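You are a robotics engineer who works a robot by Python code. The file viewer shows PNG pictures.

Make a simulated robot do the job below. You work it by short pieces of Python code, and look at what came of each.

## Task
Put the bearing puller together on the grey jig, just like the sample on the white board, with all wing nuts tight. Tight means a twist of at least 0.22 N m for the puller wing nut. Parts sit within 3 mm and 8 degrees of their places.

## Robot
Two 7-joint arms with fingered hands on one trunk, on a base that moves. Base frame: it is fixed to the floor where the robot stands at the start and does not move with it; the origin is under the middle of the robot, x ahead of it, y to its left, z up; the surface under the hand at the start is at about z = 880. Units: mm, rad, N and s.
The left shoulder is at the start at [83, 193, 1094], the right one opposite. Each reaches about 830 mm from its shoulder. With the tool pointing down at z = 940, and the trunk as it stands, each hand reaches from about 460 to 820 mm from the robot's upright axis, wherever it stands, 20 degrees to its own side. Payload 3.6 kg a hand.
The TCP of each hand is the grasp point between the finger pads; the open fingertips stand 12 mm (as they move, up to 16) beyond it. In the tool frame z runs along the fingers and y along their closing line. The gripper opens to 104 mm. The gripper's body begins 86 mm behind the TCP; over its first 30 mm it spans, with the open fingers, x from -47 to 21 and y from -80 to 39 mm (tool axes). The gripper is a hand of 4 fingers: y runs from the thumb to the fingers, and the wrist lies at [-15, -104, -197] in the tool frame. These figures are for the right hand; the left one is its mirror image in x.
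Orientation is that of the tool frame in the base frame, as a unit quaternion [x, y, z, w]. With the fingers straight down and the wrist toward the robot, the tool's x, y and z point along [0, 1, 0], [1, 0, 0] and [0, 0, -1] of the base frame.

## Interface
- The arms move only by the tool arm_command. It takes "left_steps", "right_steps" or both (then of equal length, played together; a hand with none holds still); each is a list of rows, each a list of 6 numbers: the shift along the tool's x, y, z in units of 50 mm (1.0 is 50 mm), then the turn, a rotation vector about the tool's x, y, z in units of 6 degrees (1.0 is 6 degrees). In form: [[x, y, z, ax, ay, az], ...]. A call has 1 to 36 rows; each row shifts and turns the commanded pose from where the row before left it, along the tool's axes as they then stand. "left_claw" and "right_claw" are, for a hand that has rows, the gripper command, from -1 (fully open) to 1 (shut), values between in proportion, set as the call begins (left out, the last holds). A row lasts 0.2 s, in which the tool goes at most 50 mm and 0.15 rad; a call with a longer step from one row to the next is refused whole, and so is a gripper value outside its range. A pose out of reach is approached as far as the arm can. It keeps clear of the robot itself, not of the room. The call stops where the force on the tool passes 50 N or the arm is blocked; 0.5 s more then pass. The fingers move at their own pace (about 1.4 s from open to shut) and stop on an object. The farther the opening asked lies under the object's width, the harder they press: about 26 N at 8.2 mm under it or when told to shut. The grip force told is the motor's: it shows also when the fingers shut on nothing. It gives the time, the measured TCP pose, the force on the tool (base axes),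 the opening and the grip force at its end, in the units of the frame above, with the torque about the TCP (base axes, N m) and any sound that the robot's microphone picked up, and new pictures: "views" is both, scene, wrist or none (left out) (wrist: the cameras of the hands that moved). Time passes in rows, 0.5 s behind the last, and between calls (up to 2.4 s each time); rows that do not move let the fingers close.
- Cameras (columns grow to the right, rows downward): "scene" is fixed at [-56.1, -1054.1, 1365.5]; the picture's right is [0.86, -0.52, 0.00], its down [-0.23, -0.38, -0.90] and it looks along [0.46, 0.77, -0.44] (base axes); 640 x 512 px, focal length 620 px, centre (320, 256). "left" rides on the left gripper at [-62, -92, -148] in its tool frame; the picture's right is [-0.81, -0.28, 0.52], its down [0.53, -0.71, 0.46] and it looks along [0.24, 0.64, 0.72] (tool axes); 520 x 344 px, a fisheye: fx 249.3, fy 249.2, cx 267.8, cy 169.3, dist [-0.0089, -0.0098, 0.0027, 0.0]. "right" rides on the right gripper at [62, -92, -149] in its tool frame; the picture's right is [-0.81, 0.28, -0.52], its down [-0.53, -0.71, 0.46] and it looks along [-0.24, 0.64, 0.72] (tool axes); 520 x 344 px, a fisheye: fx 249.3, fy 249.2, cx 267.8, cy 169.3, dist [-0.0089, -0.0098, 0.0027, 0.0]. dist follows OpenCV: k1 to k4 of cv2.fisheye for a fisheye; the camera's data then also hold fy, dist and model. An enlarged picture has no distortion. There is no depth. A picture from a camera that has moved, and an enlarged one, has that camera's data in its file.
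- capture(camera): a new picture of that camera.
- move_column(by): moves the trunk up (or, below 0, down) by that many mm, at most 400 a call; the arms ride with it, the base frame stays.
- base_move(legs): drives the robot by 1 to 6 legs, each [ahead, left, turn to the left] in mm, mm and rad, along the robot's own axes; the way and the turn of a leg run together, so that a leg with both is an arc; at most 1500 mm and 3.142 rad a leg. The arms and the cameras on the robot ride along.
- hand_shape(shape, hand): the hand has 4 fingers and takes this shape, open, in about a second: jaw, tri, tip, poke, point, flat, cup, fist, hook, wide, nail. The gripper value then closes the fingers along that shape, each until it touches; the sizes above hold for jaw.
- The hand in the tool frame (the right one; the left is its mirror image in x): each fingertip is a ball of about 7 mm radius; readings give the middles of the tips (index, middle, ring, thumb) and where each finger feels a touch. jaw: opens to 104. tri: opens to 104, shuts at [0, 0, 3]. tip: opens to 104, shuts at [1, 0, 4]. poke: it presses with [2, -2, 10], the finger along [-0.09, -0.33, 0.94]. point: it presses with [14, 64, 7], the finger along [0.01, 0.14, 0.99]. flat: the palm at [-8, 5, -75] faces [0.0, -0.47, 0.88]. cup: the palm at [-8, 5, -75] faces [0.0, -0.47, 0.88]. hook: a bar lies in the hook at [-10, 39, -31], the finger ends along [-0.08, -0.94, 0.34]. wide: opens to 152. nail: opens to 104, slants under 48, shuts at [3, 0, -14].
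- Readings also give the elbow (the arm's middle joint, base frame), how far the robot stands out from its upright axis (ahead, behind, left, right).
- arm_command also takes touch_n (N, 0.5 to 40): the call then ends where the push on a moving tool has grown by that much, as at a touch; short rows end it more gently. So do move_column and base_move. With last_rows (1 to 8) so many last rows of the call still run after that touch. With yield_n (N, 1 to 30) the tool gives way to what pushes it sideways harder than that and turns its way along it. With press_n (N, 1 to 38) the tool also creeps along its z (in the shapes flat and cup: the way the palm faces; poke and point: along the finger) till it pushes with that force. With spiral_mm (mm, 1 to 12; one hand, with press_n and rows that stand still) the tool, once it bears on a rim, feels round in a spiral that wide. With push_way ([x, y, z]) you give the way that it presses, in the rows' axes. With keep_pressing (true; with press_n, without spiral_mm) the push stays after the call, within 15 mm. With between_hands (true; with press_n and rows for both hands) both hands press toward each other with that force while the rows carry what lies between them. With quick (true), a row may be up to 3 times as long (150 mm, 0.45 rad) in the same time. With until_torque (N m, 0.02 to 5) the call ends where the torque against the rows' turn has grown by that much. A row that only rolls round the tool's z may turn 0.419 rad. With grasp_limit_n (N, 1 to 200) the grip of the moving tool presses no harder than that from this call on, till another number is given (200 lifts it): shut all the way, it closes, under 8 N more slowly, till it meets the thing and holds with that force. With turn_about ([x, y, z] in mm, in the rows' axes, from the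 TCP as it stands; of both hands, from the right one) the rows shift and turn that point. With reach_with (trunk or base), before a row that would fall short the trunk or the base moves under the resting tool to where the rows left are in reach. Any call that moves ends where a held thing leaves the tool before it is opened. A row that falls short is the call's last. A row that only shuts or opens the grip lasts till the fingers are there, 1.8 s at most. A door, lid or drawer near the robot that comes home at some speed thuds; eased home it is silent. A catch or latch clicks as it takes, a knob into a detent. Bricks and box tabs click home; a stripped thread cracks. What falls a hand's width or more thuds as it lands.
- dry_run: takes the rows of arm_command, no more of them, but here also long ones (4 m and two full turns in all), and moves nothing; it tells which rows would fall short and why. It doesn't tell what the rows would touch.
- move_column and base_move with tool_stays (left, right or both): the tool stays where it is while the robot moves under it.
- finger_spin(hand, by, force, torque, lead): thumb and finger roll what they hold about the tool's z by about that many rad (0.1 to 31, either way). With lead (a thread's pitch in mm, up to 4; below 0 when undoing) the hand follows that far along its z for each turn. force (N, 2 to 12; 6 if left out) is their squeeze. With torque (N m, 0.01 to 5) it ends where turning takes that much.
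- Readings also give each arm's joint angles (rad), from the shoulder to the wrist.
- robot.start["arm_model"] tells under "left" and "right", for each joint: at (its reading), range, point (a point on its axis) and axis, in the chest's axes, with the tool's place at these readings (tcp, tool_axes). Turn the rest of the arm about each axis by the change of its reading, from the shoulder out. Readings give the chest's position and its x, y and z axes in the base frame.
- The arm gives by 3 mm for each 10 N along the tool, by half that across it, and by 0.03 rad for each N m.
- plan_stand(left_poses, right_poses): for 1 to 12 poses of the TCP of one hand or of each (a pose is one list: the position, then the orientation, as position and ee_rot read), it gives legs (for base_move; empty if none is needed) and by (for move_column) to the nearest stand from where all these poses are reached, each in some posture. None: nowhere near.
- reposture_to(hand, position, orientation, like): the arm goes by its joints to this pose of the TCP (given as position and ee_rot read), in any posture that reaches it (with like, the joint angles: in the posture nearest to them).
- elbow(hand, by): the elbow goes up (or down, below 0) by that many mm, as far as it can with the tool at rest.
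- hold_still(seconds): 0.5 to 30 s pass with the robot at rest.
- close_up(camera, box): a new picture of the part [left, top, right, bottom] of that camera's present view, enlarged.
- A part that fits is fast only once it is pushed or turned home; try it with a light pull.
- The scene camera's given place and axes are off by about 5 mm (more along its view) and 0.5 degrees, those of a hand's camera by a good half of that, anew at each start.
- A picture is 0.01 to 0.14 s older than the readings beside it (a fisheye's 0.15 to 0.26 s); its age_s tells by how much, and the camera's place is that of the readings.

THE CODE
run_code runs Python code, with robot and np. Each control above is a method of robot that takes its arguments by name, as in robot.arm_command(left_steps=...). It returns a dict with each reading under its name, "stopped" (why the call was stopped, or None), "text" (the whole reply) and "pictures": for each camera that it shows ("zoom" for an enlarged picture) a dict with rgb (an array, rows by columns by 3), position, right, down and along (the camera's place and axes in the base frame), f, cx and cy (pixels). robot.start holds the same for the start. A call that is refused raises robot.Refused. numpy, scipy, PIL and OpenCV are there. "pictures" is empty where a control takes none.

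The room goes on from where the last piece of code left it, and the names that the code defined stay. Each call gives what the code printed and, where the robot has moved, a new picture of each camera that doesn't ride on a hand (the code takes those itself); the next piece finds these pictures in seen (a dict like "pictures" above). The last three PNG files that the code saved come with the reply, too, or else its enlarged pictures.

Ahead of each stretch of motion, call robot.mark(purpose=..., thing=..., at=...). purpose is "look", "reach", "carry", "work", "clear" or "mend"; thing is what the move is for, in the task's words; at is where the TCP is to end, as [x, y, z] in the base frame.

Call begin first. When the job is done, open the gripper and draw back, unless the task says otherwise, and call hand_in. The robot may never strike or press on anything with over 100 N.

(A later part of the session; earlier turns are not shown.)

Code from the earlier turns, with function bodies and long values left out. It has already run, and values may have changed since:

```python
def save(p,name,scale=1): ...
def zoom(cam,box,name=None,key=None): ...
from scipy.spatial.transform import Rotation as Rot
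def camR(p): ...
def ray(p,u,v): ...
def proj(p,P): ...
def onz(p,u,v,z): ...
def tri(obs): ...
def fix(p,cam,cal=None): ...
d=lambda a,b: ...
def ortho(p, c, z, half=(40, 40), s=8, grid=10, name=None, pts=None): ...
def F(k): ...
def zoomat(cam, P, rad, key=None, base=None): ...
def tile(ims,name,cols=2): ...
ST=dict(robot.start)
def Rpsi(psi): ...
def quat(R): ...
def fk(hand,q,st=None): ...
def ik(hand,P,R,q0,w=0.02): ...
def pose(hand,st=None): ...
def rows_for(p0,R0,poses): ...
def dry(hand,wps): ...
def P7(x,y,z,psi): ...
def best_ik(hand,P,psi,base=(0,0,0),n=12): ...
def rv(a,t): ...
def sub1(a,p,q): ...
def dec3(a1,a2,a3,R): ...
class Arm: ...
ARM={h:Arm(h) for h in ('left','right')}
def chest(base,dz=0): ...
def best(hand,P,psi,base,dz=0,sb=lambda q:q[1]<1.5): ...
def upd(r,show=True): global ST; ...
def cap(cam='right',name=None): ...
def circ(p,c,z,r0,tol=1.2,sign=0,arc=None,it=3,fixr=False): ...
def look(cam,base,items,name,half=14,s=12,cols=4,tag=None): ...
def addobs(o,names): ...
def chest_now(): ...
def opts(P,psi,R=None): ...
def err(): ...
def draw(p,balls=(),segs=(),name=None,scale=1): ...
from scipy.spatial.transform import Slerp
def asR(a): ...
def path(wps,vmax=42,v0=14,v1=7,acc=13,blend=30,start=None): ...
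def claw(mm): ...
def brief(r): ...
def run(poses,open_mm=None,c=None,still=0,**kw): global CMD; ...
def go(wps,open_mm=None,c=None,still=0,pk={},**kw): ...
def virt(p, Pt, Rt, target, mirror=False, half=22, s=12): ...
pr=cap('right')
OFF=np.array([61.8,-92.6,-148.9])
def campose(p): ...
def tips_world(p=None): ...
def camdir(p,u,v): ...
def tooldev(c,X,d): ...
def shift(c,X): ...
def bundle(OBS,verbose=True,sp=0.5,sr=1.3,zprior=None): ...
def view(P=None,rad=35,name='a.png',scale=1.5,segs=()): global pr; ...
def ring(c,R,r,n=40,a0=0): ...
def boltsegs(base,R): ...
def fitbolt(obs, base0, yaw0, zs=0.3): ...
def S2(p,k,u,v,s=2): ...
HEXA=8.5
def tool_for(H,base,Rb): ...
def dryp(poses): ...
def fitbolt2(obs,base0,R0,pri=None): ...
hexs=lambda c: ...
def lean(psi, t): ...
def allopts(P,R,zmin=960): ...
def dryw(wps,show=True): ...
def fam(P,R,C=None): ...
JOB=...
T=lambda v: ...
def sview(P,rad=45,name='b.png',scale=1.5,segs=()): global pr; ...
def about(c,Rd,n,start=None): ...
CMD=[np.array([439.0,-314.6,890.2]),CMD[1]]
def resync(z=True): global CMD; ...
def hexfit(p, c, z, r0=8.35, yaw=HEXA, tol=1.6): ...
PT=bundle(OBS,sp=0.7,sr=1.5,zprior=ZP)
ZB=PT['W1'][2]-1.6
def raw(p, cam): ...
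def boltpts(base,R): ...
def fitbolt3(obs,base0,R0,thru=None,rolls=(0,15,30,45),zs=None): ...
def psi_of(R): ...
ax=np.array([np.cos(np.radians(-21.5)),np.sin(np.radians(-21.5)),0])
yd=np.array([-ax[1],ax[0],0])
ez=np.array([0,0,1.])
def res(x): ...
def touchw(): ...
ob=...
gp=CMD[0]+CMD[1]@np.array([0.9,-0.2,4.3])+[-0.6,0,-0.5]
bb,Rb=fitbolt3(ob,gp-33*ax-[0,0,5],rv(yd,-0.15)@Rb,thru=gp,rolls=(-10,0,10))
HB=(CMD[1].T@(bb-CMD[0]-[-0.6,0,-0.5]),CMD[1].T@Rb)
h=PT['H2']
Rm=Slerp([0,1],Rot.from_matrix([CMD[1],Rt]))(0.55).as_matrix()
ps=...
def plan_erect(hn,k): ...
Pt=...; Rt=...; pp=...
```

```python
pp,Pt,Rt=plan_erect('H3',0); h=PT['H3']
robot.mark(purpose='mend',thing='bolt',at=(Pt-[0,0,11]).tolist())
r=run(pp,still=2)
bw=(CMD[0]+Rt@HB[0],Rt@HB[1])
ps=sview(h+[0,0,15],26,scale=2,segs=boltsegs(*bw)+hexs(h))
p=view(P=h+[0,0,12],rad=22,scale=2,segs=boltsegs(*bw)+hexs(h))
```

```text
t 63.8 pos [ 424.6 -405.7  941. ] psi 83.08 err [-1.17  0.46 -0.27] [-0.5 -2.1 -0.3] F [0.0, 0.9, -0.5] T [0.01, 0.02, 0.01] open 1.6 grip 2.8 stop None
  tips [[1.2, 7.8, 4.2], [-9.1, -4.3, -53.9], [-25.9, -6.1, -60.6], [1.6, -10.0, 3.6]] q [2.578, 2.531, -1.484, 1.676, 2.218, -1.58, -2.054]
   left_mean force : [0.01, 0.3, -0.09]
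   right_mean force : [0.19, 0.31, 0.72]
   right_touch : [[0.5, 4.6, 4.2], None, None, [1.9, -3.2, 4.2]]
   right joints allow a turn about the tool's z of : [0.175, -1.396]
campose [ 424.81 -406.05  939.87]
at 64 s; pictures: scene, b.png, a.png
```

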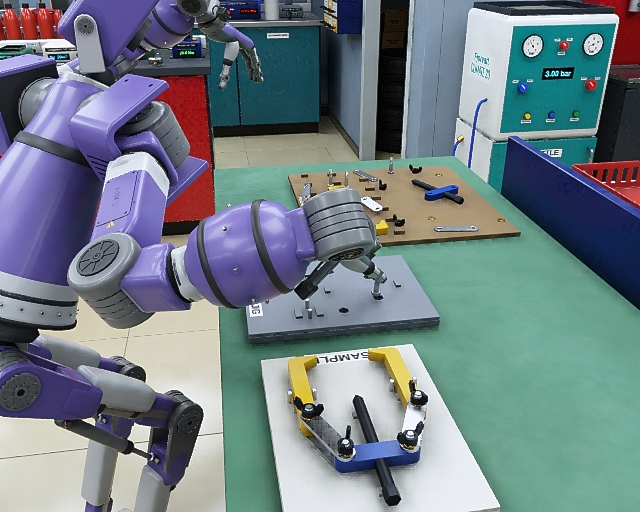

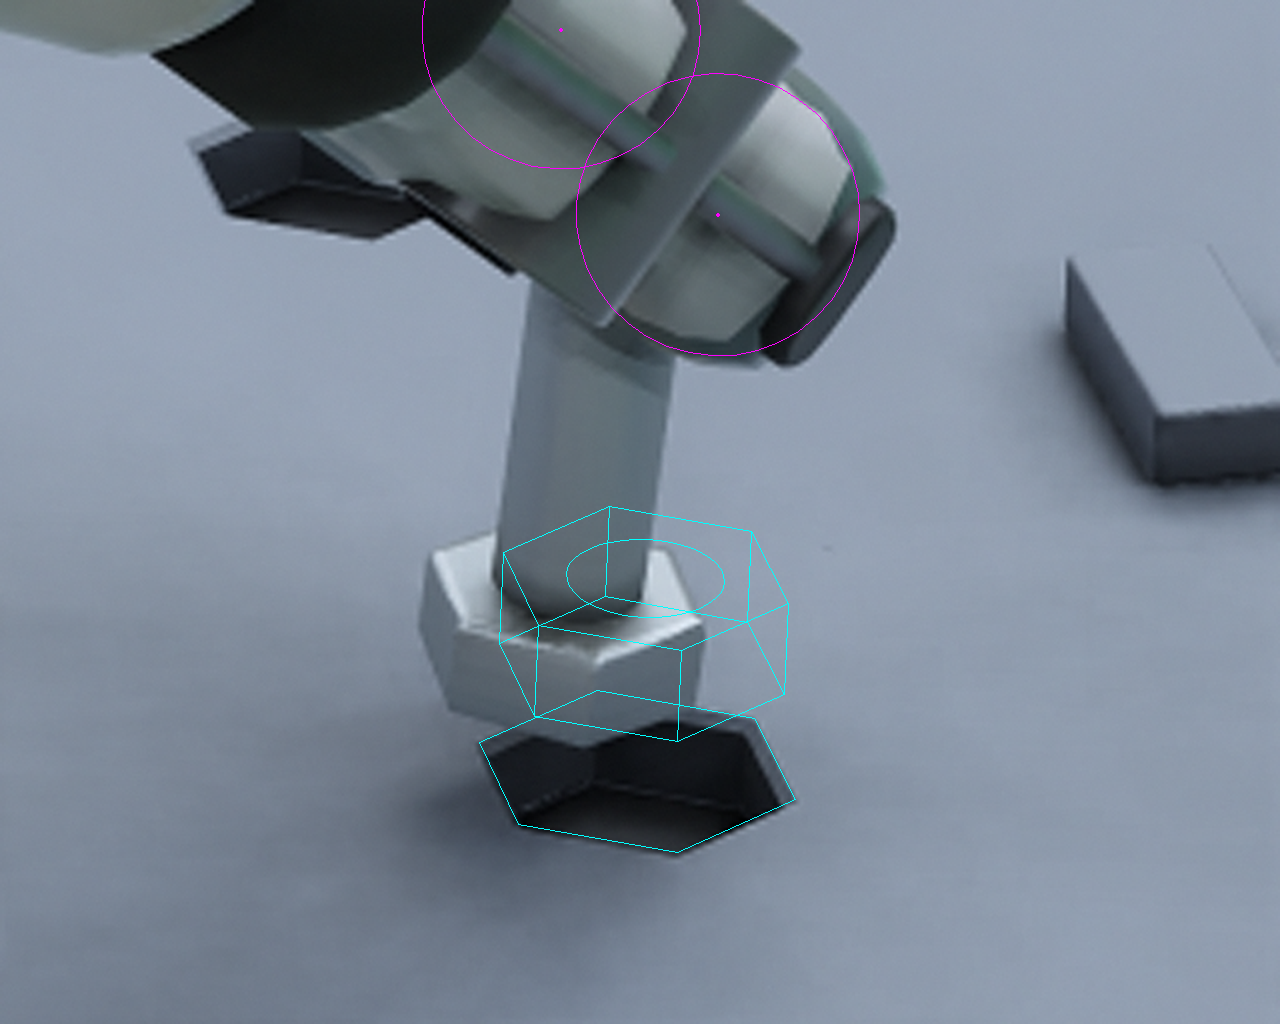

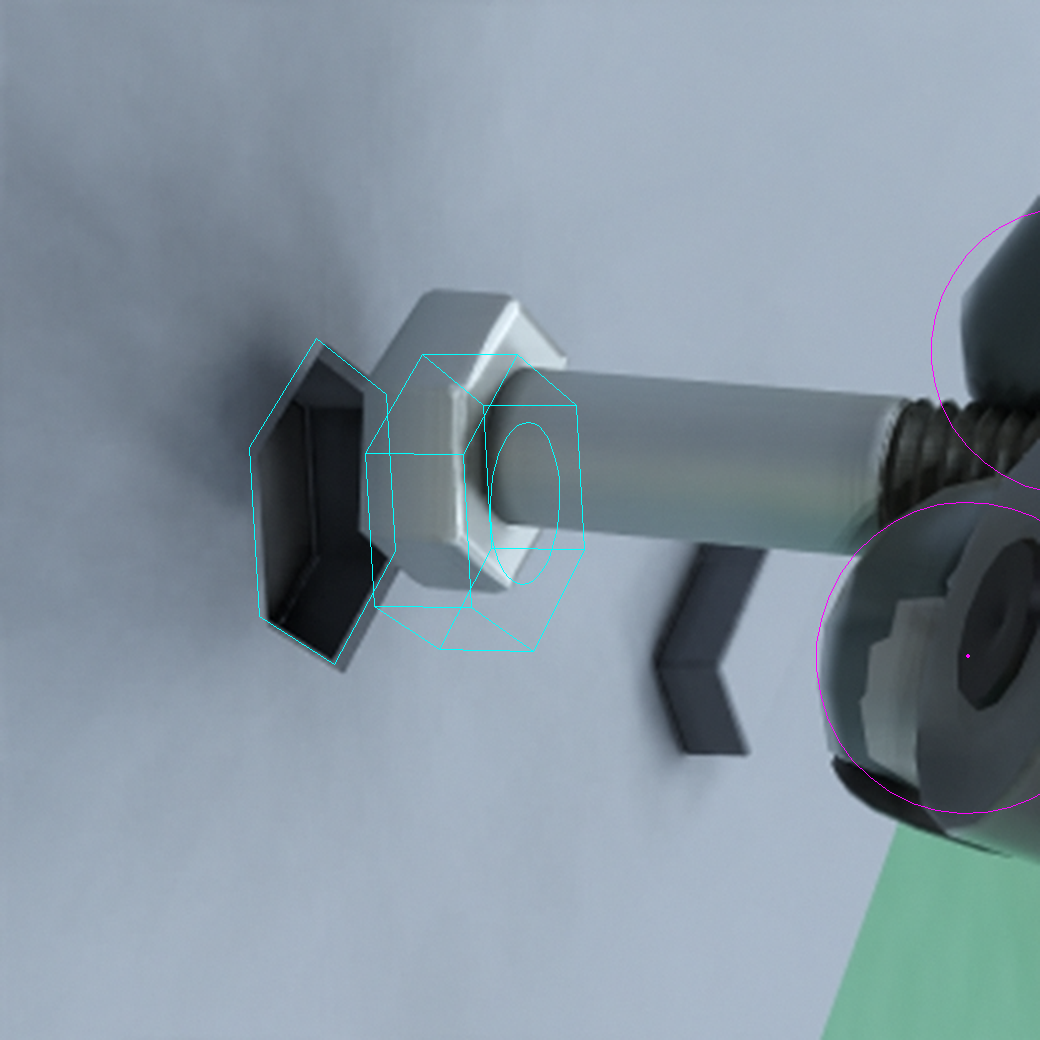

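```python
def boltpts(base,R): return ring(base+5.2*R[:,2],R,7.35,6)[:6], ring(base+0.1*R[:,2],R,7.35,6)[:6], base+40.0*R[:,2]
def align(p,X,uv,s=2):
    # shift the camera sideways so that the known point X falls on the picture point uv
    q=dict(p); d=ray(p,(uv[0]+.5)/s-.5,(uv[1]+.5)/s-.5); v=np.array(X)-p['position']; e=v-d*(v@d); q['position']=p['position']+e; return q,e
pH,e=align(p,h,np.mean([(319,340),(252,448),(262,620),(343,672)],0)-np.mean([(317,339),(250,447),(260,617),(335,664)],0)+(proj(p,h)+.5)*2-.5); print(e)
ob=[S2(ps,'t',*q) for q in [(433,551),(461,628),(597,665),(707,622),(668,548)]]+[S2(ps,'b',*q) for q in [(418,629),(447,708),(585,747),(697,706)]]
ob+=[S2(pH,'t',*q) for q in [(515,297),(458,392),(460,540),(508,591),(569,360)]]+[S2(pH,'b',*q) for q in [(432,290),(364,390),(360,530),(420,585)]]
P_,R_=campose(pr); gp=P_+e+R_@np.array([1.2,0.7,4.2])
bb,Rb=fitbolt3(ob,bw[0]+[-3,2,0],bw[1],thru=gp,rolls=(0,))
print('offset',bb-h,'yaw',np.degrees(np.arctan2(Rb[1,0],Rb[0,0])))
draw(ps,segs=boltsegs(bb,Rb)+[ring(bb+26*Rb[:,2],Rb,4)],name='b.png',scale=1.3); draw(pH,segs=boltsegs(bb,Rb)+[ring(bb+26*Rb[:,2],Rb,4)],name='a.png',scale=1.3)
```

```text
[-0.15  0.11 -0.16]
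base [ 424.23 -404.7   903.9 ] axis [ 0.06 -0.05  1.  ] vertex [ 0.99  0.12 -0.05] rms 0.22
offset [-4.09  1.69  6.32] yaw 6.713102684811821
at 64 s; pictures: b.png, a.png
```

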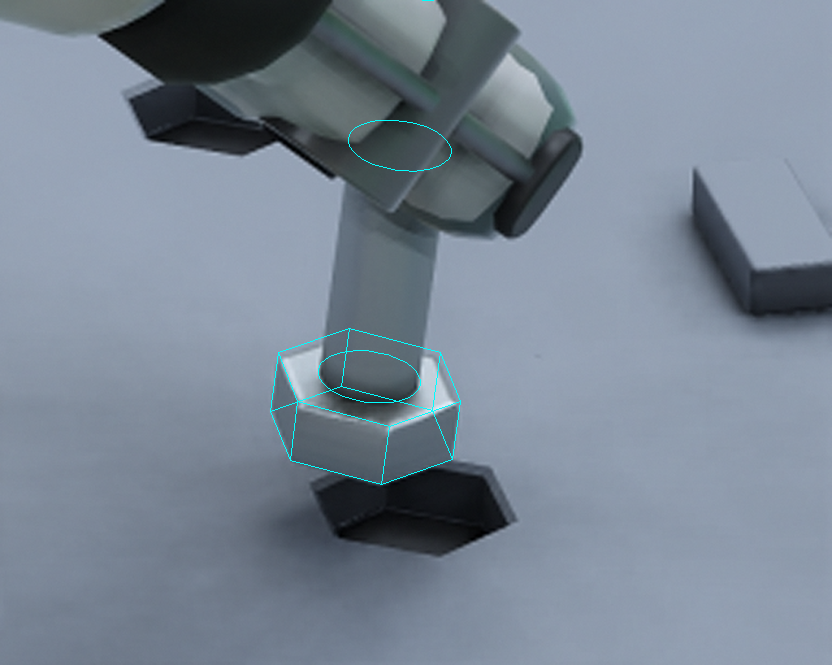

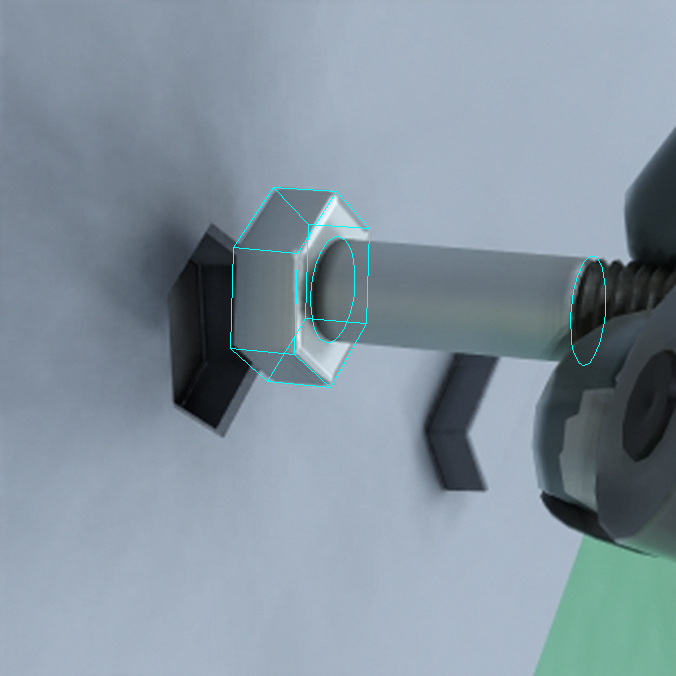

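```python
def carry_to(bb,Rb,b1,R1):
    D=R1@Rb.T; return np.array(b1)+D@(CMD[0]-bb),D@CMD[1]
Pt,Rt=carry_to(bb,Rb,h+[0,0,2],rv(ez,np.radians(HEXA)))
pp=path([(Pt,Rt)],vmax=10,v0=8,v1=5,acc=4)+[(Pt-[0,0,z],Rt) for z in (0.5,2.5,4.5,6.5,8,9.5)]
if dryp(pp):
    r=run(pp,touch_n=2)
    if r['stopped']: resync()
    ps=sview(h+[0,0,12],24,scale=1.5,segs=hexs(h))
    p=view(P=h+[0,0,8],rad=20,scale=1.5)
    print(Pt[2]-CMD[0][2])
```

```text
dry: 10 every row is in reach
t 66.5 pos [ 425.5 -405.2  928.3] psi 85.15 err [-2.09  0.83  0.8 ] [-1.4 -5.8 -2.4] F [-0.8, 0.7, 0.6] T [0.03, -0.01, -0.04] open 1.6 grip 3.2 stop stopped in row 10 (right hand): the force on the tool changed by as much as was asked; the commanded pose now lies on the row's line, as far along as the tool got
  tips [[1.2, 7.8, 4.2], [-9.1, -4.3, -53.9], [-25.9, -6.1, -60.6], [1.6, -10.0, 3.6]] q [2.623, 2.559, -1.513, 1.691, 2.189, -1.569, -2.15]
   right_touch : [[0.9, 4.6, 3.6], None, None, [1.6, -5.0, 4.1]]
   right joints allow a turn about the tool's z of : [0.0, -1.396]
   stopped in row 10 (right hand) : the force on the tool changed by as much as was asked; the commanded pose now lies on the row's line, as far along as the tool got
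campose [ 427.32 -404.92  928.79]
8.69868462686236
at 66 s; pictures: scene, b.png, a.png
```

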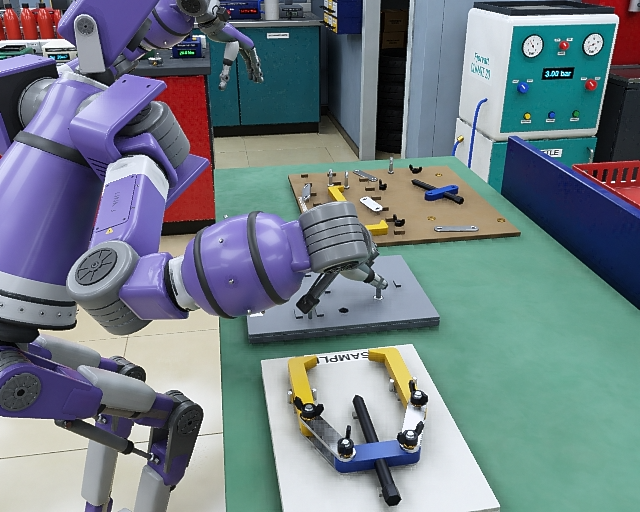

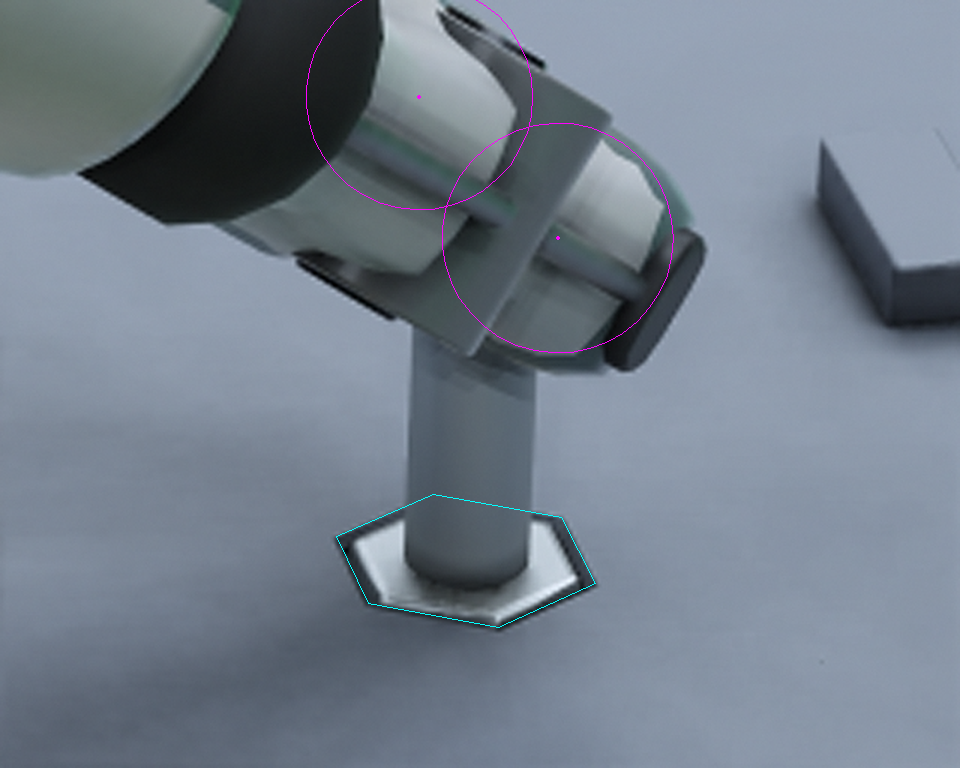

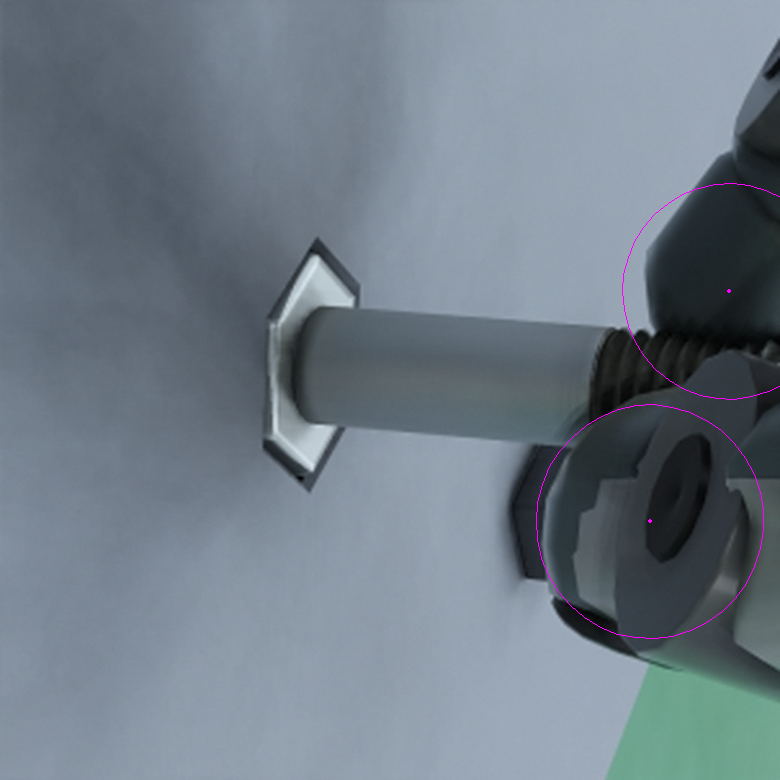

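```python
def camclear(q):
    P_,R_,pts=fk('right',q); cam=P_+R_@OFF; W=pts[5]; a=pts[4]-W; a/=np.linalg.norm(a)
    out=[]
    for f in (0,0.1,0.2):
        v=cam+f*(P_-cam)-W; s=v@a; out.append((round(float(s)),round(float(np.linalg.norm(v-a*s)))))
    return out
for lab,q in [('blocked',[2.456,1.969,-1.82,1.382,2.354,-1.915,-0.822]),('part',[2.454,2.08,-1.735,1.548,2.255,-1.805,-0.895]),('blocked',[2.309,2.332,-1.573,1.744,2.154,-1.719,-1.29]),('free',[2.503,2.41,-1.522,2.053,2.018,-1.593,-0.955]),('free',[2.578,2.531,-1.484,1.676,2.218,-1.58,-2.054]),('free',[2.524,2.353,-1.656,1.943,1.958,-1.52,-1.045])]:
    print(lab,camclear(q))
def famA(P,R):
    o_=ARM['right'].solve(P,asR(R),*chest_now(),phis=np.radians(np.arange(-180,180,8)))
    return sorted([x for x in o_ if x[1][5]<0 and x[2][2]>940 and x[0]>-0.02 and x[1][2]<0.3 and x[1][0]>0.5],key=lambda x:x[2][2])
for hn in ['H1','H2','H4']:
    for psi in (30,45,60):
        print(hn,psi,[(int(x[2][2]),round(float(x[0]),2),camclear(x[1])[0][1]) for x in famA(PT[hn]+[0,0,30],psi)])
```

```text
blocked [(81, 43), (84, 49), (86, 61)]
part [(81, 43), (81, 53), (82, 67)]
blocked [(85, 34), (82, 52), (79, 70)]
free [(75, 52), (71, 66), (68, 81)]
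free [(59, 70), (53, 81), (47, 95)]
free [(74, 54), (69, 69), (63, 85)]
H1 30 [(941, 0.03, 73), (969, 0.02, 76), (1000, 0.01, 79), (1033, -0.0, 81), (1068, -0.02, 84)]
H1 45 [(946, 0.1, 59), (974, 0.09, 62), (1004, 0.08, 65), (1036, 0.07, 69), (1070, 0.06, 73), (1104, 0.04, 76), (1138, 0.03, 79), (1172, 0.01, 82), (1205, -0.0, 85)]
H1 60 [(953, 0.11, 42), (980, 0.16, 45), (1009, 0.16, 49), (1040, 0.15, 54), (1073, 0.14, 59), (1106, 0.13, 65), (1139, 0.11, 70), (1172, 0.1, 74), (1204, 0.08, 78), (1233, 0.06, 82), (1260, 0.04, 85)]
H2 30 [(953, 0.1, 68), (979, 0.17, 72), (1008, 0.17, 75), (1038, 0.16, 79), (1070, 0.15, 81), (1103, 0.14, 84), (1135, 0.12, 86), (1168, 0.11, 87), (1199, 0.09, 89), (1228, 0.07, 90), (1255, 0.06, 90), (1317, -0.01, 91), (1330, -0.01, 91)]
H2 45 [(959, 0.07, 52), (984, 0.23, 56), (1011, 0.24, 60), (1040, 0.23, 64), (1071, 0.22, 68), (1102, 0.21, 72), (1133, 0.2, 76), (1164, 0.18, 79), (1193, 0.17, 82), (1221, 0.15, 84), (1247, 0.06, 86), (1319, 0.05, 90), (1328, 0.03, 91), (1332, 0.02, 91)]
H2 60 [(966, 0.04, 33), (990, 0.2, 37), (1016, 0.31, 42), (1044, 0.31, 48), (1072, 0.31, 53), (1102, 0.3, 59), (1132, 0.28, 64), (1161, 0.27, 69), (1189, 0.25, 74), (1216, 0.19, 78), (1241, 0.05, 81), (1309, -0.02, 89), (1317, 0.09, 90), (1321, 0.07, 91)]
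H4 30 [(941, 0.06, 44), (962, 0.03, 48), (986, 0.01, 52), (1013, -0.01, 57), (1323, 0.07, 91), (1323, -0.0, 90), (1327, 0.04, 91), (1327, 0.02, 91)]
H4 45 [(970, 0.08, 29), (993, 0.09, 33), (1018, 0.07, 38), (1045, 0.06, 44), (1073, 0.04, 51), (1102, 0.03, 56), (1131, 0.02, 62), (1160, 0.02, 67), (1187, 0.01, 72), (1213, 0.01, 76), (1237, 0.01, 80), (1312, 0.06, 90), (1316, 0.09, 91), (1316, 0.08, 90)]
H4 60 [(1000, 0.06, 14), (1024, 0.15, 22), (1050, 0.14, 30), (1077, 0.13, 39), (1104, 0.12, 46), (1132, 0.11, 54), (1159, 0.1, 61), (1185, 0.1, 67), (1210, 0.09, 72), (1233, 0.07, 77), (1303, 0.0, 90), (1306, 0.14, 91), (1306, 0.13, 91)]
at 66 s; pictures: none, as the robot has not moved
```

```python
robot.mark(purpose='clear',thing='bolt',at=(CMD[0]+[0,0,30]).tolist())
r=run([],open_mm=28,still=1)
def tcp_for(P,psi,off): return np.array(P,float)-asR(psi)@np.array(off,float)
b=PT['B3']; psi=32; Ph=tcp_for(b,psi,(1,-1.3,15))
pp=path([(CMD[0]+[0,0,42],CMD[1]),((Ph[0],Ph[1],975),psi),(Ph,psi)],vmax=44)
if dryp(pp):
    robot.mark(purpose='reach',thing='bolt',at=(Ph-[0,0,21]).tolist())
    r=run(pp,still=1)
    pr=cap('right'); o=look('right',pr,{n:(PT[n],3) for n in ['B3','B4']},'b.png',half=11,s=12,tag='v5',cols=2)
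    P_,R_=campose(pr); print('bolt in tool',R_.T@(o['B3'][0][:3]-P_),P_)
    p=view()
```

```text
t 68.1 pos [ 425.7 -405.2  928.1] psi 85.15 err [-1.89  0.83 -0.2 ] [-1.4 -5.8 -2.4] F [-0.4, 0.3, -0.6] T [0.01, -0.03, -0.02] open 25.5 grip 0.0 stop None
  tips [[0.6, 21.1, 3.4], [-8.7, -4.1, -47.4], [-25.0, -6.9, -56.4], [-0.1, -21.5, 2.4]] q [2.623, 2.559, -1.513, 1.691, 2.189, -1.569, -2.15]
   left_mean force : [0.22, 0.05, -0.17]
   right_mean force : [-0.06, -0.02, 0.1]
   right joints allow a turn about the tool's z of : [0.0, -1.396]
dry: 16 every row is in reach
t 71.8 pos [654.4  25.8 947.4] psi 31.85 err [ 0.74 -1.38  0.98] [ 0.8 -2.7 -2.7] F [0.7, 0.0, 0.1] T [0.03, 0.03, -0.03] open 25.5 grip 0.1 stop None
  tips [[0.6, 21.1, 3.4], [-9.3, -3.9, -47.1], [-25.0, -7.7, -55.5], [-0.1, -21.5, 2.4]] q [2.086, 1.213, -1.304, 2.037, 1.26, -1.237, 0.648]
   right joints allow a turn about the tool's z of : [2.793, -3.142]
B3 [650.93  29.43 931.42   2.96] d [-1.1   2.08] 0.01
B4 [627.2   55.89 931.43   2.97] d [-1.04  1.93] 0.01
bolt in tool [ 2.11 -0.86 15.64] [652.74  28.1  947.07]
at 72 s; pictures: scene, b.png, a.png
```

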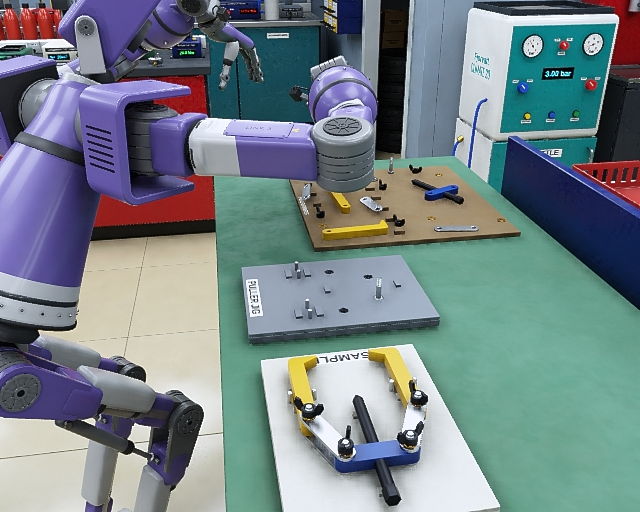

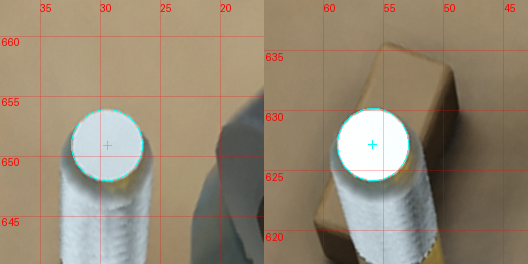

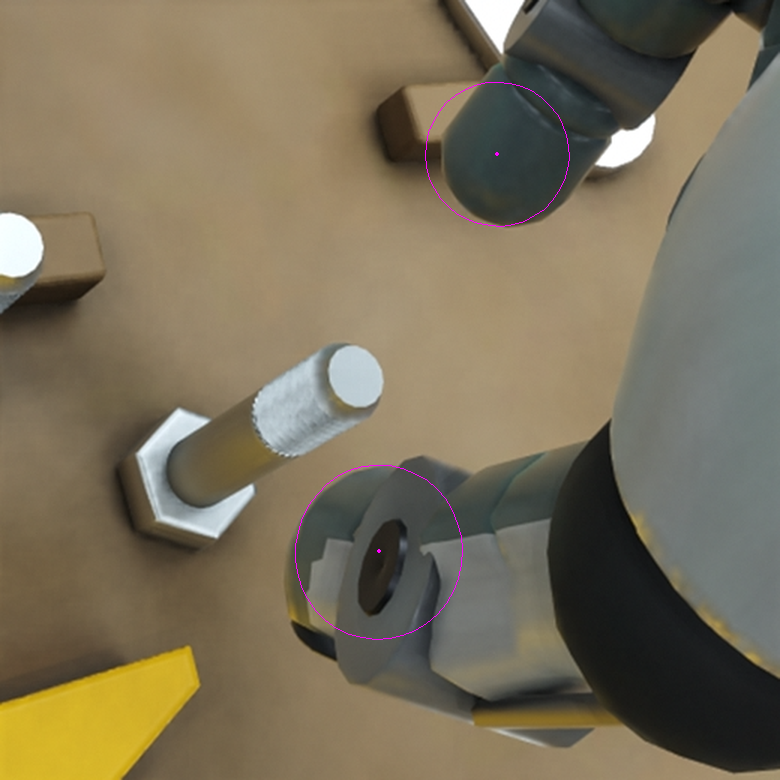

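```python
def tmove(d): return CMD[0]+CMD[1]@np.array(d,float)
r=go([(tmove((1.3,0.3,21.5)),CMD[1])],pk=dict(vmax=12,v0=8,v1=5,acc=5),open_mm=20)
r=run([],c=1,still=1,grasp_limit_n=3)
b0=np.array([b[0],b[1],ZB])
p=view(P=b0+[0,0,18],rad=24,scale=2)
```

```text
t 72.9 pos [652.9  27.7 925.4] psi 31.85 err [-0.32 -0.75  0.48] [ 0.8 -2.7 -2.7] F [1.1, -0.5, 0.6] T [0.01, 0.01, 0.01] open 21.2 grip 0.0 stop None
  tips [[0.7, 13.9, 2.8], [-9.9, -4.1, -50.6], [-24.7, -6.9, -58.0], [-0.3, -15.3, 2.4]] q [2.0, 1.216, -1.312, 2.047, 1.194, -1.18, 0.67]
   right joints allow a turn about the tool's z of : [2.793, -3.316]
t 74.3 pos [652.9  27.9 925.6] psi 31.85 err [-0.32 -0.55  0.68] [ 0.8 -2.7 -2.7] F [0.1, 0.7, -0.4] T [0.03, 0.0, 0.02] open 3.2 grip 2.7 stop None
  tips [[0.5, 8.7, 3.6], [-9.1, -3.8, -50.4], [-25.1, -7.5, -58.5], [0.1, -9.5, 3.0]] q [2.002, 1.215, -1.312, 2.047, 1.194, -1.18, 0.67]
   left_mean force : [-0.21, 0.03, 0.17]
   right_mean force : [-0.13, -0.13, 0.08]
   right_touch : [[1.0, 3.3, 4.5], None, None, [0.4, -3.0, 2.9]]
   right joints allow a turn about the tool's z of : [2.793, -3.316]
at 74 s; pictures: scene, a.png
```

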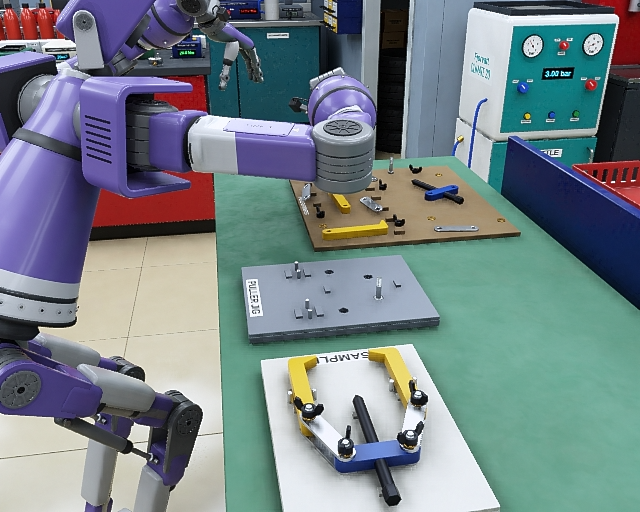

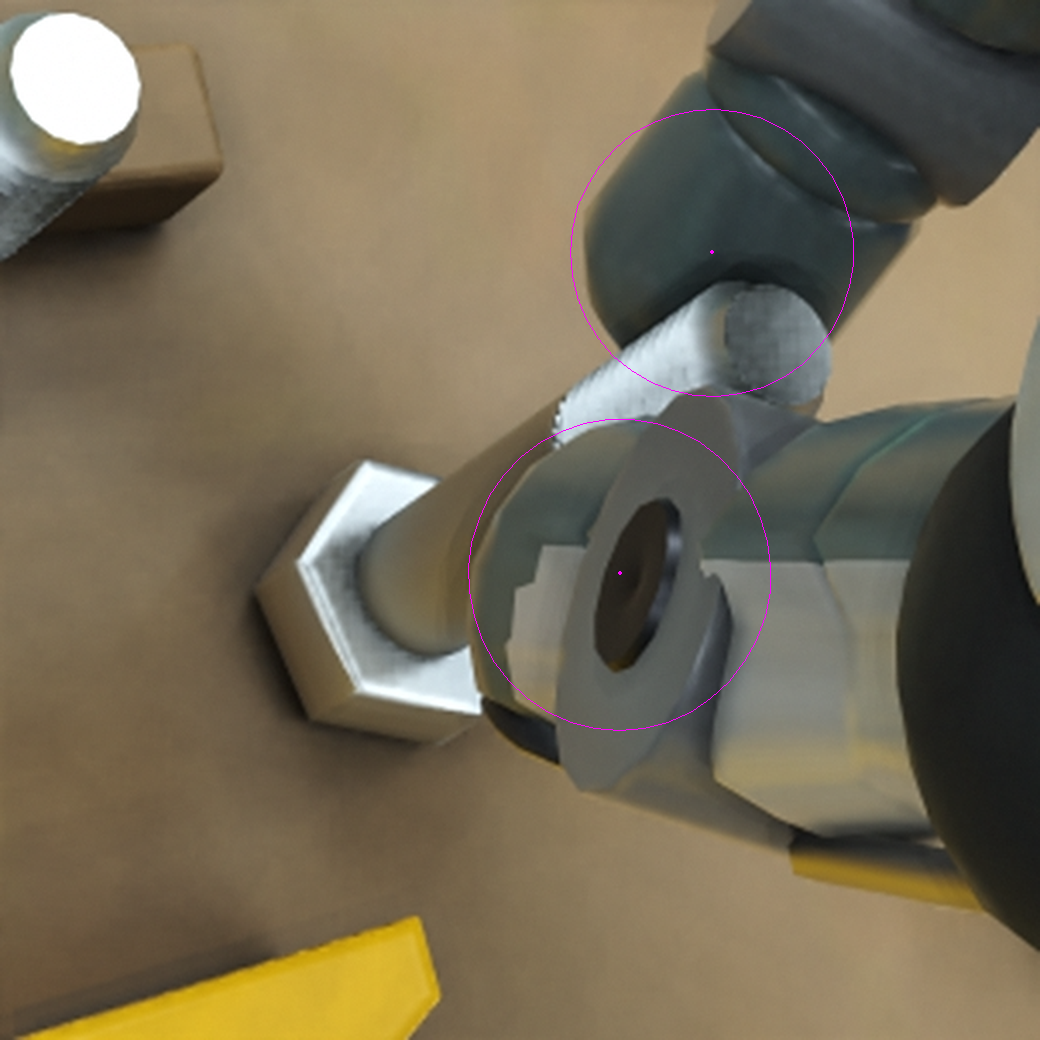

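```python
def touchc():
    t=r['right_touch']; return (np.array(t[0])+np.array(t[3]))/2
P_,R_=campose(pr)
ob=[S2(p,'t',*q) for q in [(365,460),(298,565),(358,693),(483,714)]]+[S2(p,'b',*q) for q in [(255,590),(309,719),(436,744)]]+[S2(p,'tip',777,345)]
bb,Rb=fitbolt3(ob,np.array([b[0],b[1],ZB+P_[2]-CMD[0][2]]),rv(ez,np.radians(15)),thru=P_+R_@touchc(),rolls=(0,),zs=0.7)
HB=(R_.T@(bb-P_),R_.T@Rb); print(HB[0],np.degrees(np.arctan2(Rb[1,0],Rb[0,0])))
def carry_bolt(hn,k=0,lift=48,vertical=True):
    global r,h,bw,ps,p
    h=PT[hn]; Pt,Rt=tool_for(HB,h+[0,0,5],rv(ez,np.radians(HEXA+60*k))); print('psi',psi_of(Rt),Rt[2])
    zt=CMD[0][2]+lift
    pp=path([((CMD[0][0],CMD[0][1],zt),CMD[1]),((Pt[0],Pt[1],zt+4),Rt),(Pt,Rt)],vmax=42,v1=6,blend=22)
    if not dryp(pp+[(Pt-[0,0,12],Rt)]): return
    robot.mark(purpose='carry',thing='bolt',at=(Pt-[0,0,10]).tolist())
    r=run(pp,still=2)
    bw=(CMD[0]+Rt@HB[0],Rt@HB[1])
    ps=sview(h+[0,0,15],24,scale=2,segs=hexs(h))
    p=view(P=h+[0,0,12],rad=22,scale=2,segs=hexs(h))
carry_bolt('H4')
```

```text
base [651.    26.05 892.64] axis [0.02 0.04 1.  ] vertex [ 0.94  0.34 -0.03] rms 0.12
[-0.73 -1.67 34.27] 20.166288246287664
psi 20.18614673327864 [ 0.02  0.04 -1.  ]
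dry: 19 every row is in reach
t 78.4 pos [ 364.3 -406.3  938.1] psi 20.34 err [-0.41  3.87  1.2 ] [ 1.3 -1.9  2.7] F [0.2, -0.7, -0.2] T [0.01, -0.03, -0.02] open 1.4 grip 3.3 stop None
  tips [[1.4, 8.8, 5.3], [-9.5, -4.2, -53.1], [-24.9, -6.5, -60.9], [0.1, -9.5, 3.0]] q [2.855, 2.559, -1.299, 1.902, 1.662, -1.855, -0.635]
   left_mean force : [-0.39, 0.26, -0.02]
   right_mean force : [-0.22, -0.09, -0.42]
   right_touch : [[1.4, 4.0, 3.5], None, None, [-0.2, -3.8, 4.4]]
   right joints allow a turn about the tool's z of : [0.0, -2.443]
campose [ 362.96 -406.56  939.66]
at 78 s; pictures: scene, b.png, a.png
```

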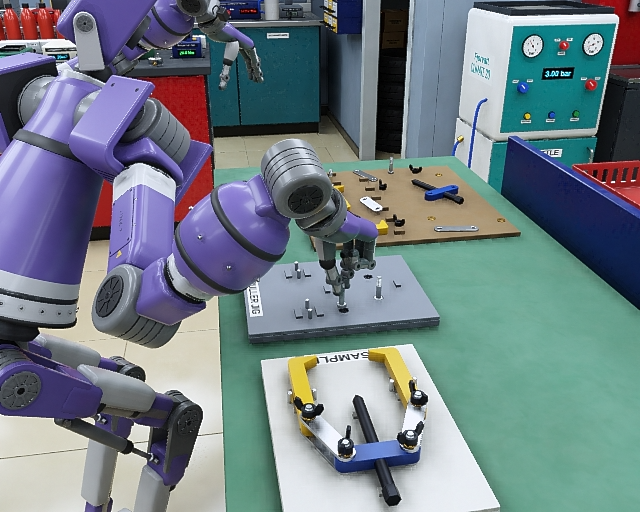

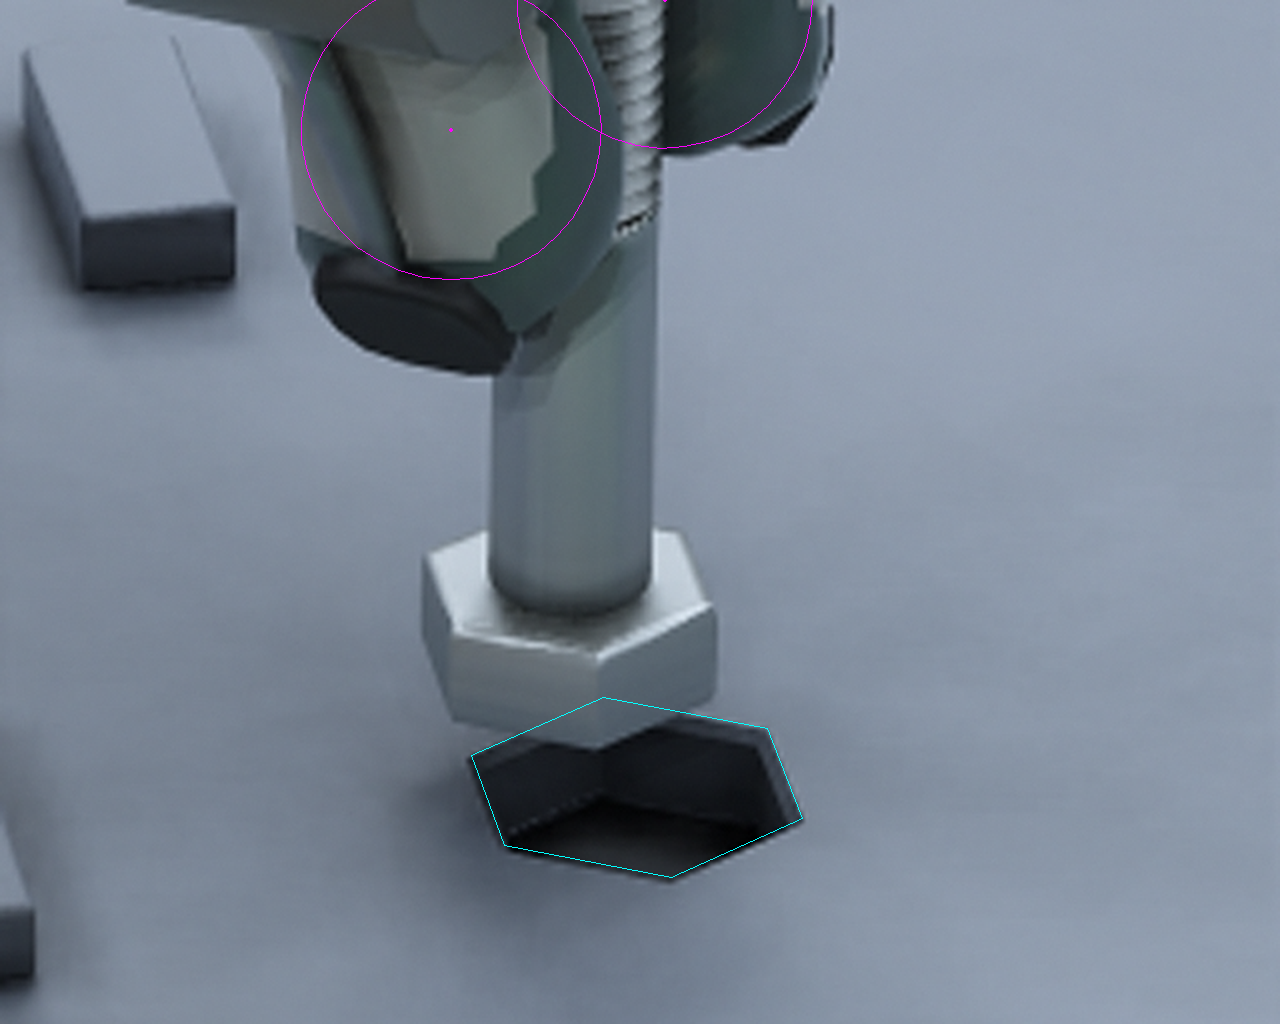

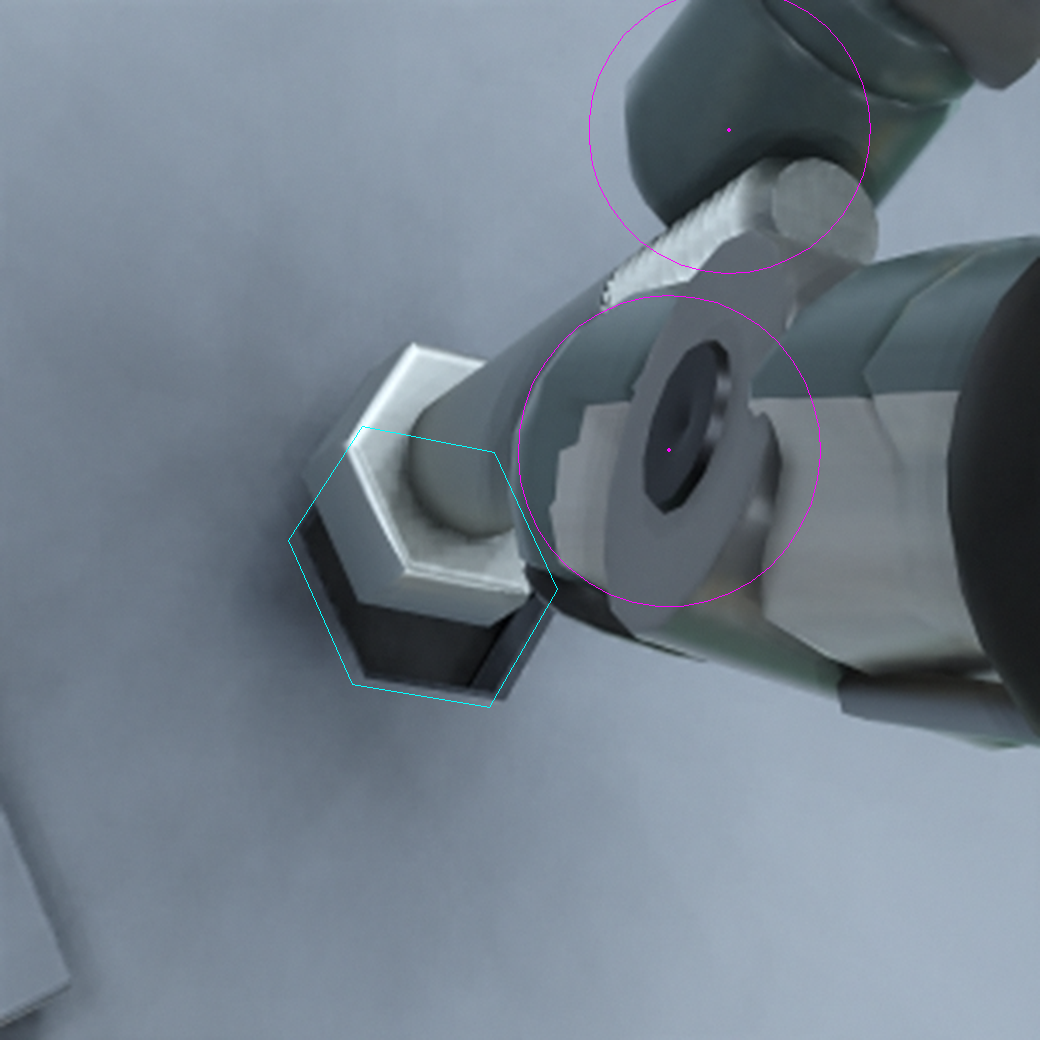

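```python
print(ST['right_elbow'],ST['robot x, y, heading'])
Cn,cn=chest_now(); b_now=ST['robot x, y, heading']; Rbn=rv(ez,b_now[2]); C1=Rbn.T@Cn; c1=Rbn.T@(cn-[b_now[0],b_now[1],0])
def chest2(base): Rb_=rv(ez,np.radians(base[2])); return Rb_@C1,Rb_@c1+[base[0],base[1],0]
A_=ARM['right']
def camrad(q):
    R5=rv(A_.a[5],q[5]-A_.at[5])@rv(A_.a[6],q[6]-A_.at[6]); v=R5@(A_.T@(OFF-A_.wt)); a=A_.a[4]; return np.linalg.norm(v-a*(v@a))
print(camrad([2.503,2.41,-1.522,2.053,2.018,-1.593,-0.955]))
def bestA(P,R,C,cam=True):
    o_=[x for x in A_.solve(P,asR(R),*C,phis=np.radians(np.arange(-180,180,8))) if x[0]>-0.2 and x[1][5]<0 and x[2][2]>980 and x[1][2]<0.3 and x[1][0]>0.5 and (not cam or camrad(x[1])>54)]
    return max(o_,key=lambda x:x[0]) if o_ else (-0.5,None,[0,0,0])
J2_={k:JOB[k] for k in ['W4','W3','W1','LC','LA','JA','JB','N1','l2','l1','jA','jB','c']}; J2_.update({'N4':((849,30,900),22),'H4_20':(PT['H4']+[0,0,28],20),'H1_20':(PT['H1']+[0,0,28],20),'H1_0':(PT['H1']+[0,0,28],0)})
print(list(J2_))
for base in [(64,75,20),(64,75,10),(85,100,10),(95,110,5),(95,130,8),(105,140,3),(110,160,0),(80,130,12)]:
    C=chest2(base); o_=[bestA(*v,C) for v in J2_.values()]
    print(base,np.array([x[0] for x in o_]),[int(x[2][2]) for x in o_[8:13]])
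```

```text
[100.4, -321.5, 940.9] [64.1, 75.4, 0.352]
52.38345905161696
['W4', 'W3', 'W1', 'LC', 'LA', 'JA', 'JB', 'N1', 'l2', 'l1', 'jA', 'jB', 'c', 'N4', 'H4_20', 'H1_20', 'H1_0']
(64, 75, 20) [ 0.74  0.87  0.18  0.16  0.72 -0.05  0.16  0.02  0.37  0.12  0.06  0.15  0.33  0.95  0.04 -0.04 -0.08] [1176, 1062, 1101, 1308, 1117]
(64, 75, 10) [-0.5   0.7   0.23  0.3   0.73  0.05  0.29  0.09  0.4   0.37  0.33  0.26  0.57  0.73  0.14  0.16  0.02] [1149, 1090, 1063, 1124, 1112]
(85, 100, 10) [0.65 0.8  0.2  0.18 0.73 0.07 0.19 0.04 0.38 0.31 0.26 0.23 0.52 0.93 0.12 0.15 0.07] [1163, 1080, 1087, 1143, 1132]
(95, 110, 5) [0.56 0.74 0.22 0.2  0.7  0.08 0.21 0.06 0.4  0.42 0.37 0.33 0.53 0.85 0.21 0.22 0.08] [1168, 1089, 1097, 1151, 1112]
(95, 130, 8) [0.7  0.7  0.25 0.13 0.68 0.05 0.16 0.07 0.35 0.35 0.29 0.31 0.51 0.93 0.18 0.17 0.12] [1174, 1077, 1116, 1137, 1126]
(105, 140, 3) [0.62 0.63 0.27 0.14 0.68 0.13 0.18 0.09 0.32 0.46 0.41 0.4  0.5  0.88 0.28 0.28 0.17] [1178, 1085, 1093, 1145, 1133]
(110, 160, 0) [0.53 0.41 0.32 0.14 0.63 0.16 0.19 0.13 0.33 0.54 0.47 0.42 0.49 0.84 0.36 0.35 0.23] [1171, 1087, 1127, 1144, 1131]
(80, 130, 12) [ 0.66  0.61  0.27  0.12  0.64 -0.02  0.16  0.09  0.33  0.3   0.24  0.26  0.45  0.91  0.14  0.13  0.07] [1165, 1100, 1107, 1130, 1143]
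at 78 s; pictures: none, as the robot has not moved
```

```python
def fit2(sc_t,sc_b,h_t,h_b,tip,doff):
    global pH,bb,Rb,HB
    pH,e=align(p,h,np.array(doff)+(proj(p,h)+.5)*2-.5)
    ob=[S2(ps,'t',*q) for q in sc_t]+[S2(ps,'b',*q) for q in sc_b]+[S2(pH,'t',*q) for q in h_t]+[S2(pH,'b',*q) for q in h_b]+([S2(pH,'tip',*tip)] if tip else [])
    P_,R_=campose(pr)
    bb,Rb=fitbolt3(ob,bw[0],bw[1],thru=P_+e+R_@touchc(),rolls=(0,))
    print('offset',bb-h,'yaw',np.degrees(np.arctan2(Rb[1,0],Rb[0,0])),'e',e,'true-cmd',P_+e-CMD[0]); HB=(R_.T@(bb-P_-e),R_.T@Rb); print(HB[0])
fit2([(426,560),(456,633),(599,657),(716,603),(677,532)],[(422,645),(454,720),(598,749),(715,695)],[(414,343),(346,445),(406,572),(530,590)],[(302,480),(359,603),(484,627)],(824,214),(11,-8))
carry_bolt('H2',lift=10)
```

```text
base [ 362.83 -407.    902.78] axis [0.02 0.01 1.  ] vertex [ 0.99  0.16 -0.02] rms 0.23
offset [-1.69  3.38  5.19] yaw 9.20835184458469 e [-0.61  0.11 -0.4 ] true-cmd [-2.36  3.72  2.37]
[-1.35 -1.26 36.45]
psi 19.470128349909977 [ 0.02  0.07 -1.  ]
dry: 7 every row is in reach
t 80.0 pos [ 451.2 -344.7  938.6] psi 19.43 err [ 0.11  0.03 -0.46] [ 2.3 -5.8 -0.7] F [0.1, 0.0, -0.4] T [-0.03, 0.0, 0.02] open 1.4 grip 2.9 stop None
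  tips [[1.4, 8.8, 5.3], [-9.5, -4.2, -53.1], [-24.9, -6.5, -60.9], [0.1, -9.5, 3.0]] q [2.635, 2.473, -1.499, 2.075, 1.702, -1.429, -0.384]
   left_mean force : [-0.15, 0.2, -0.07]
   right_mean force : [-0.53, 0.1, -0.58]
   right_touch : [[0.3, 3.7, 3.8], None, None, [0.6, -4.4, 3.9]]
   right joints allow a turn about the tool's z of : [2.967, -2.967]
campose [ 449.81 -343.57  937.6 ]
at 80 s; pictures: scene, b.png, a.png
```

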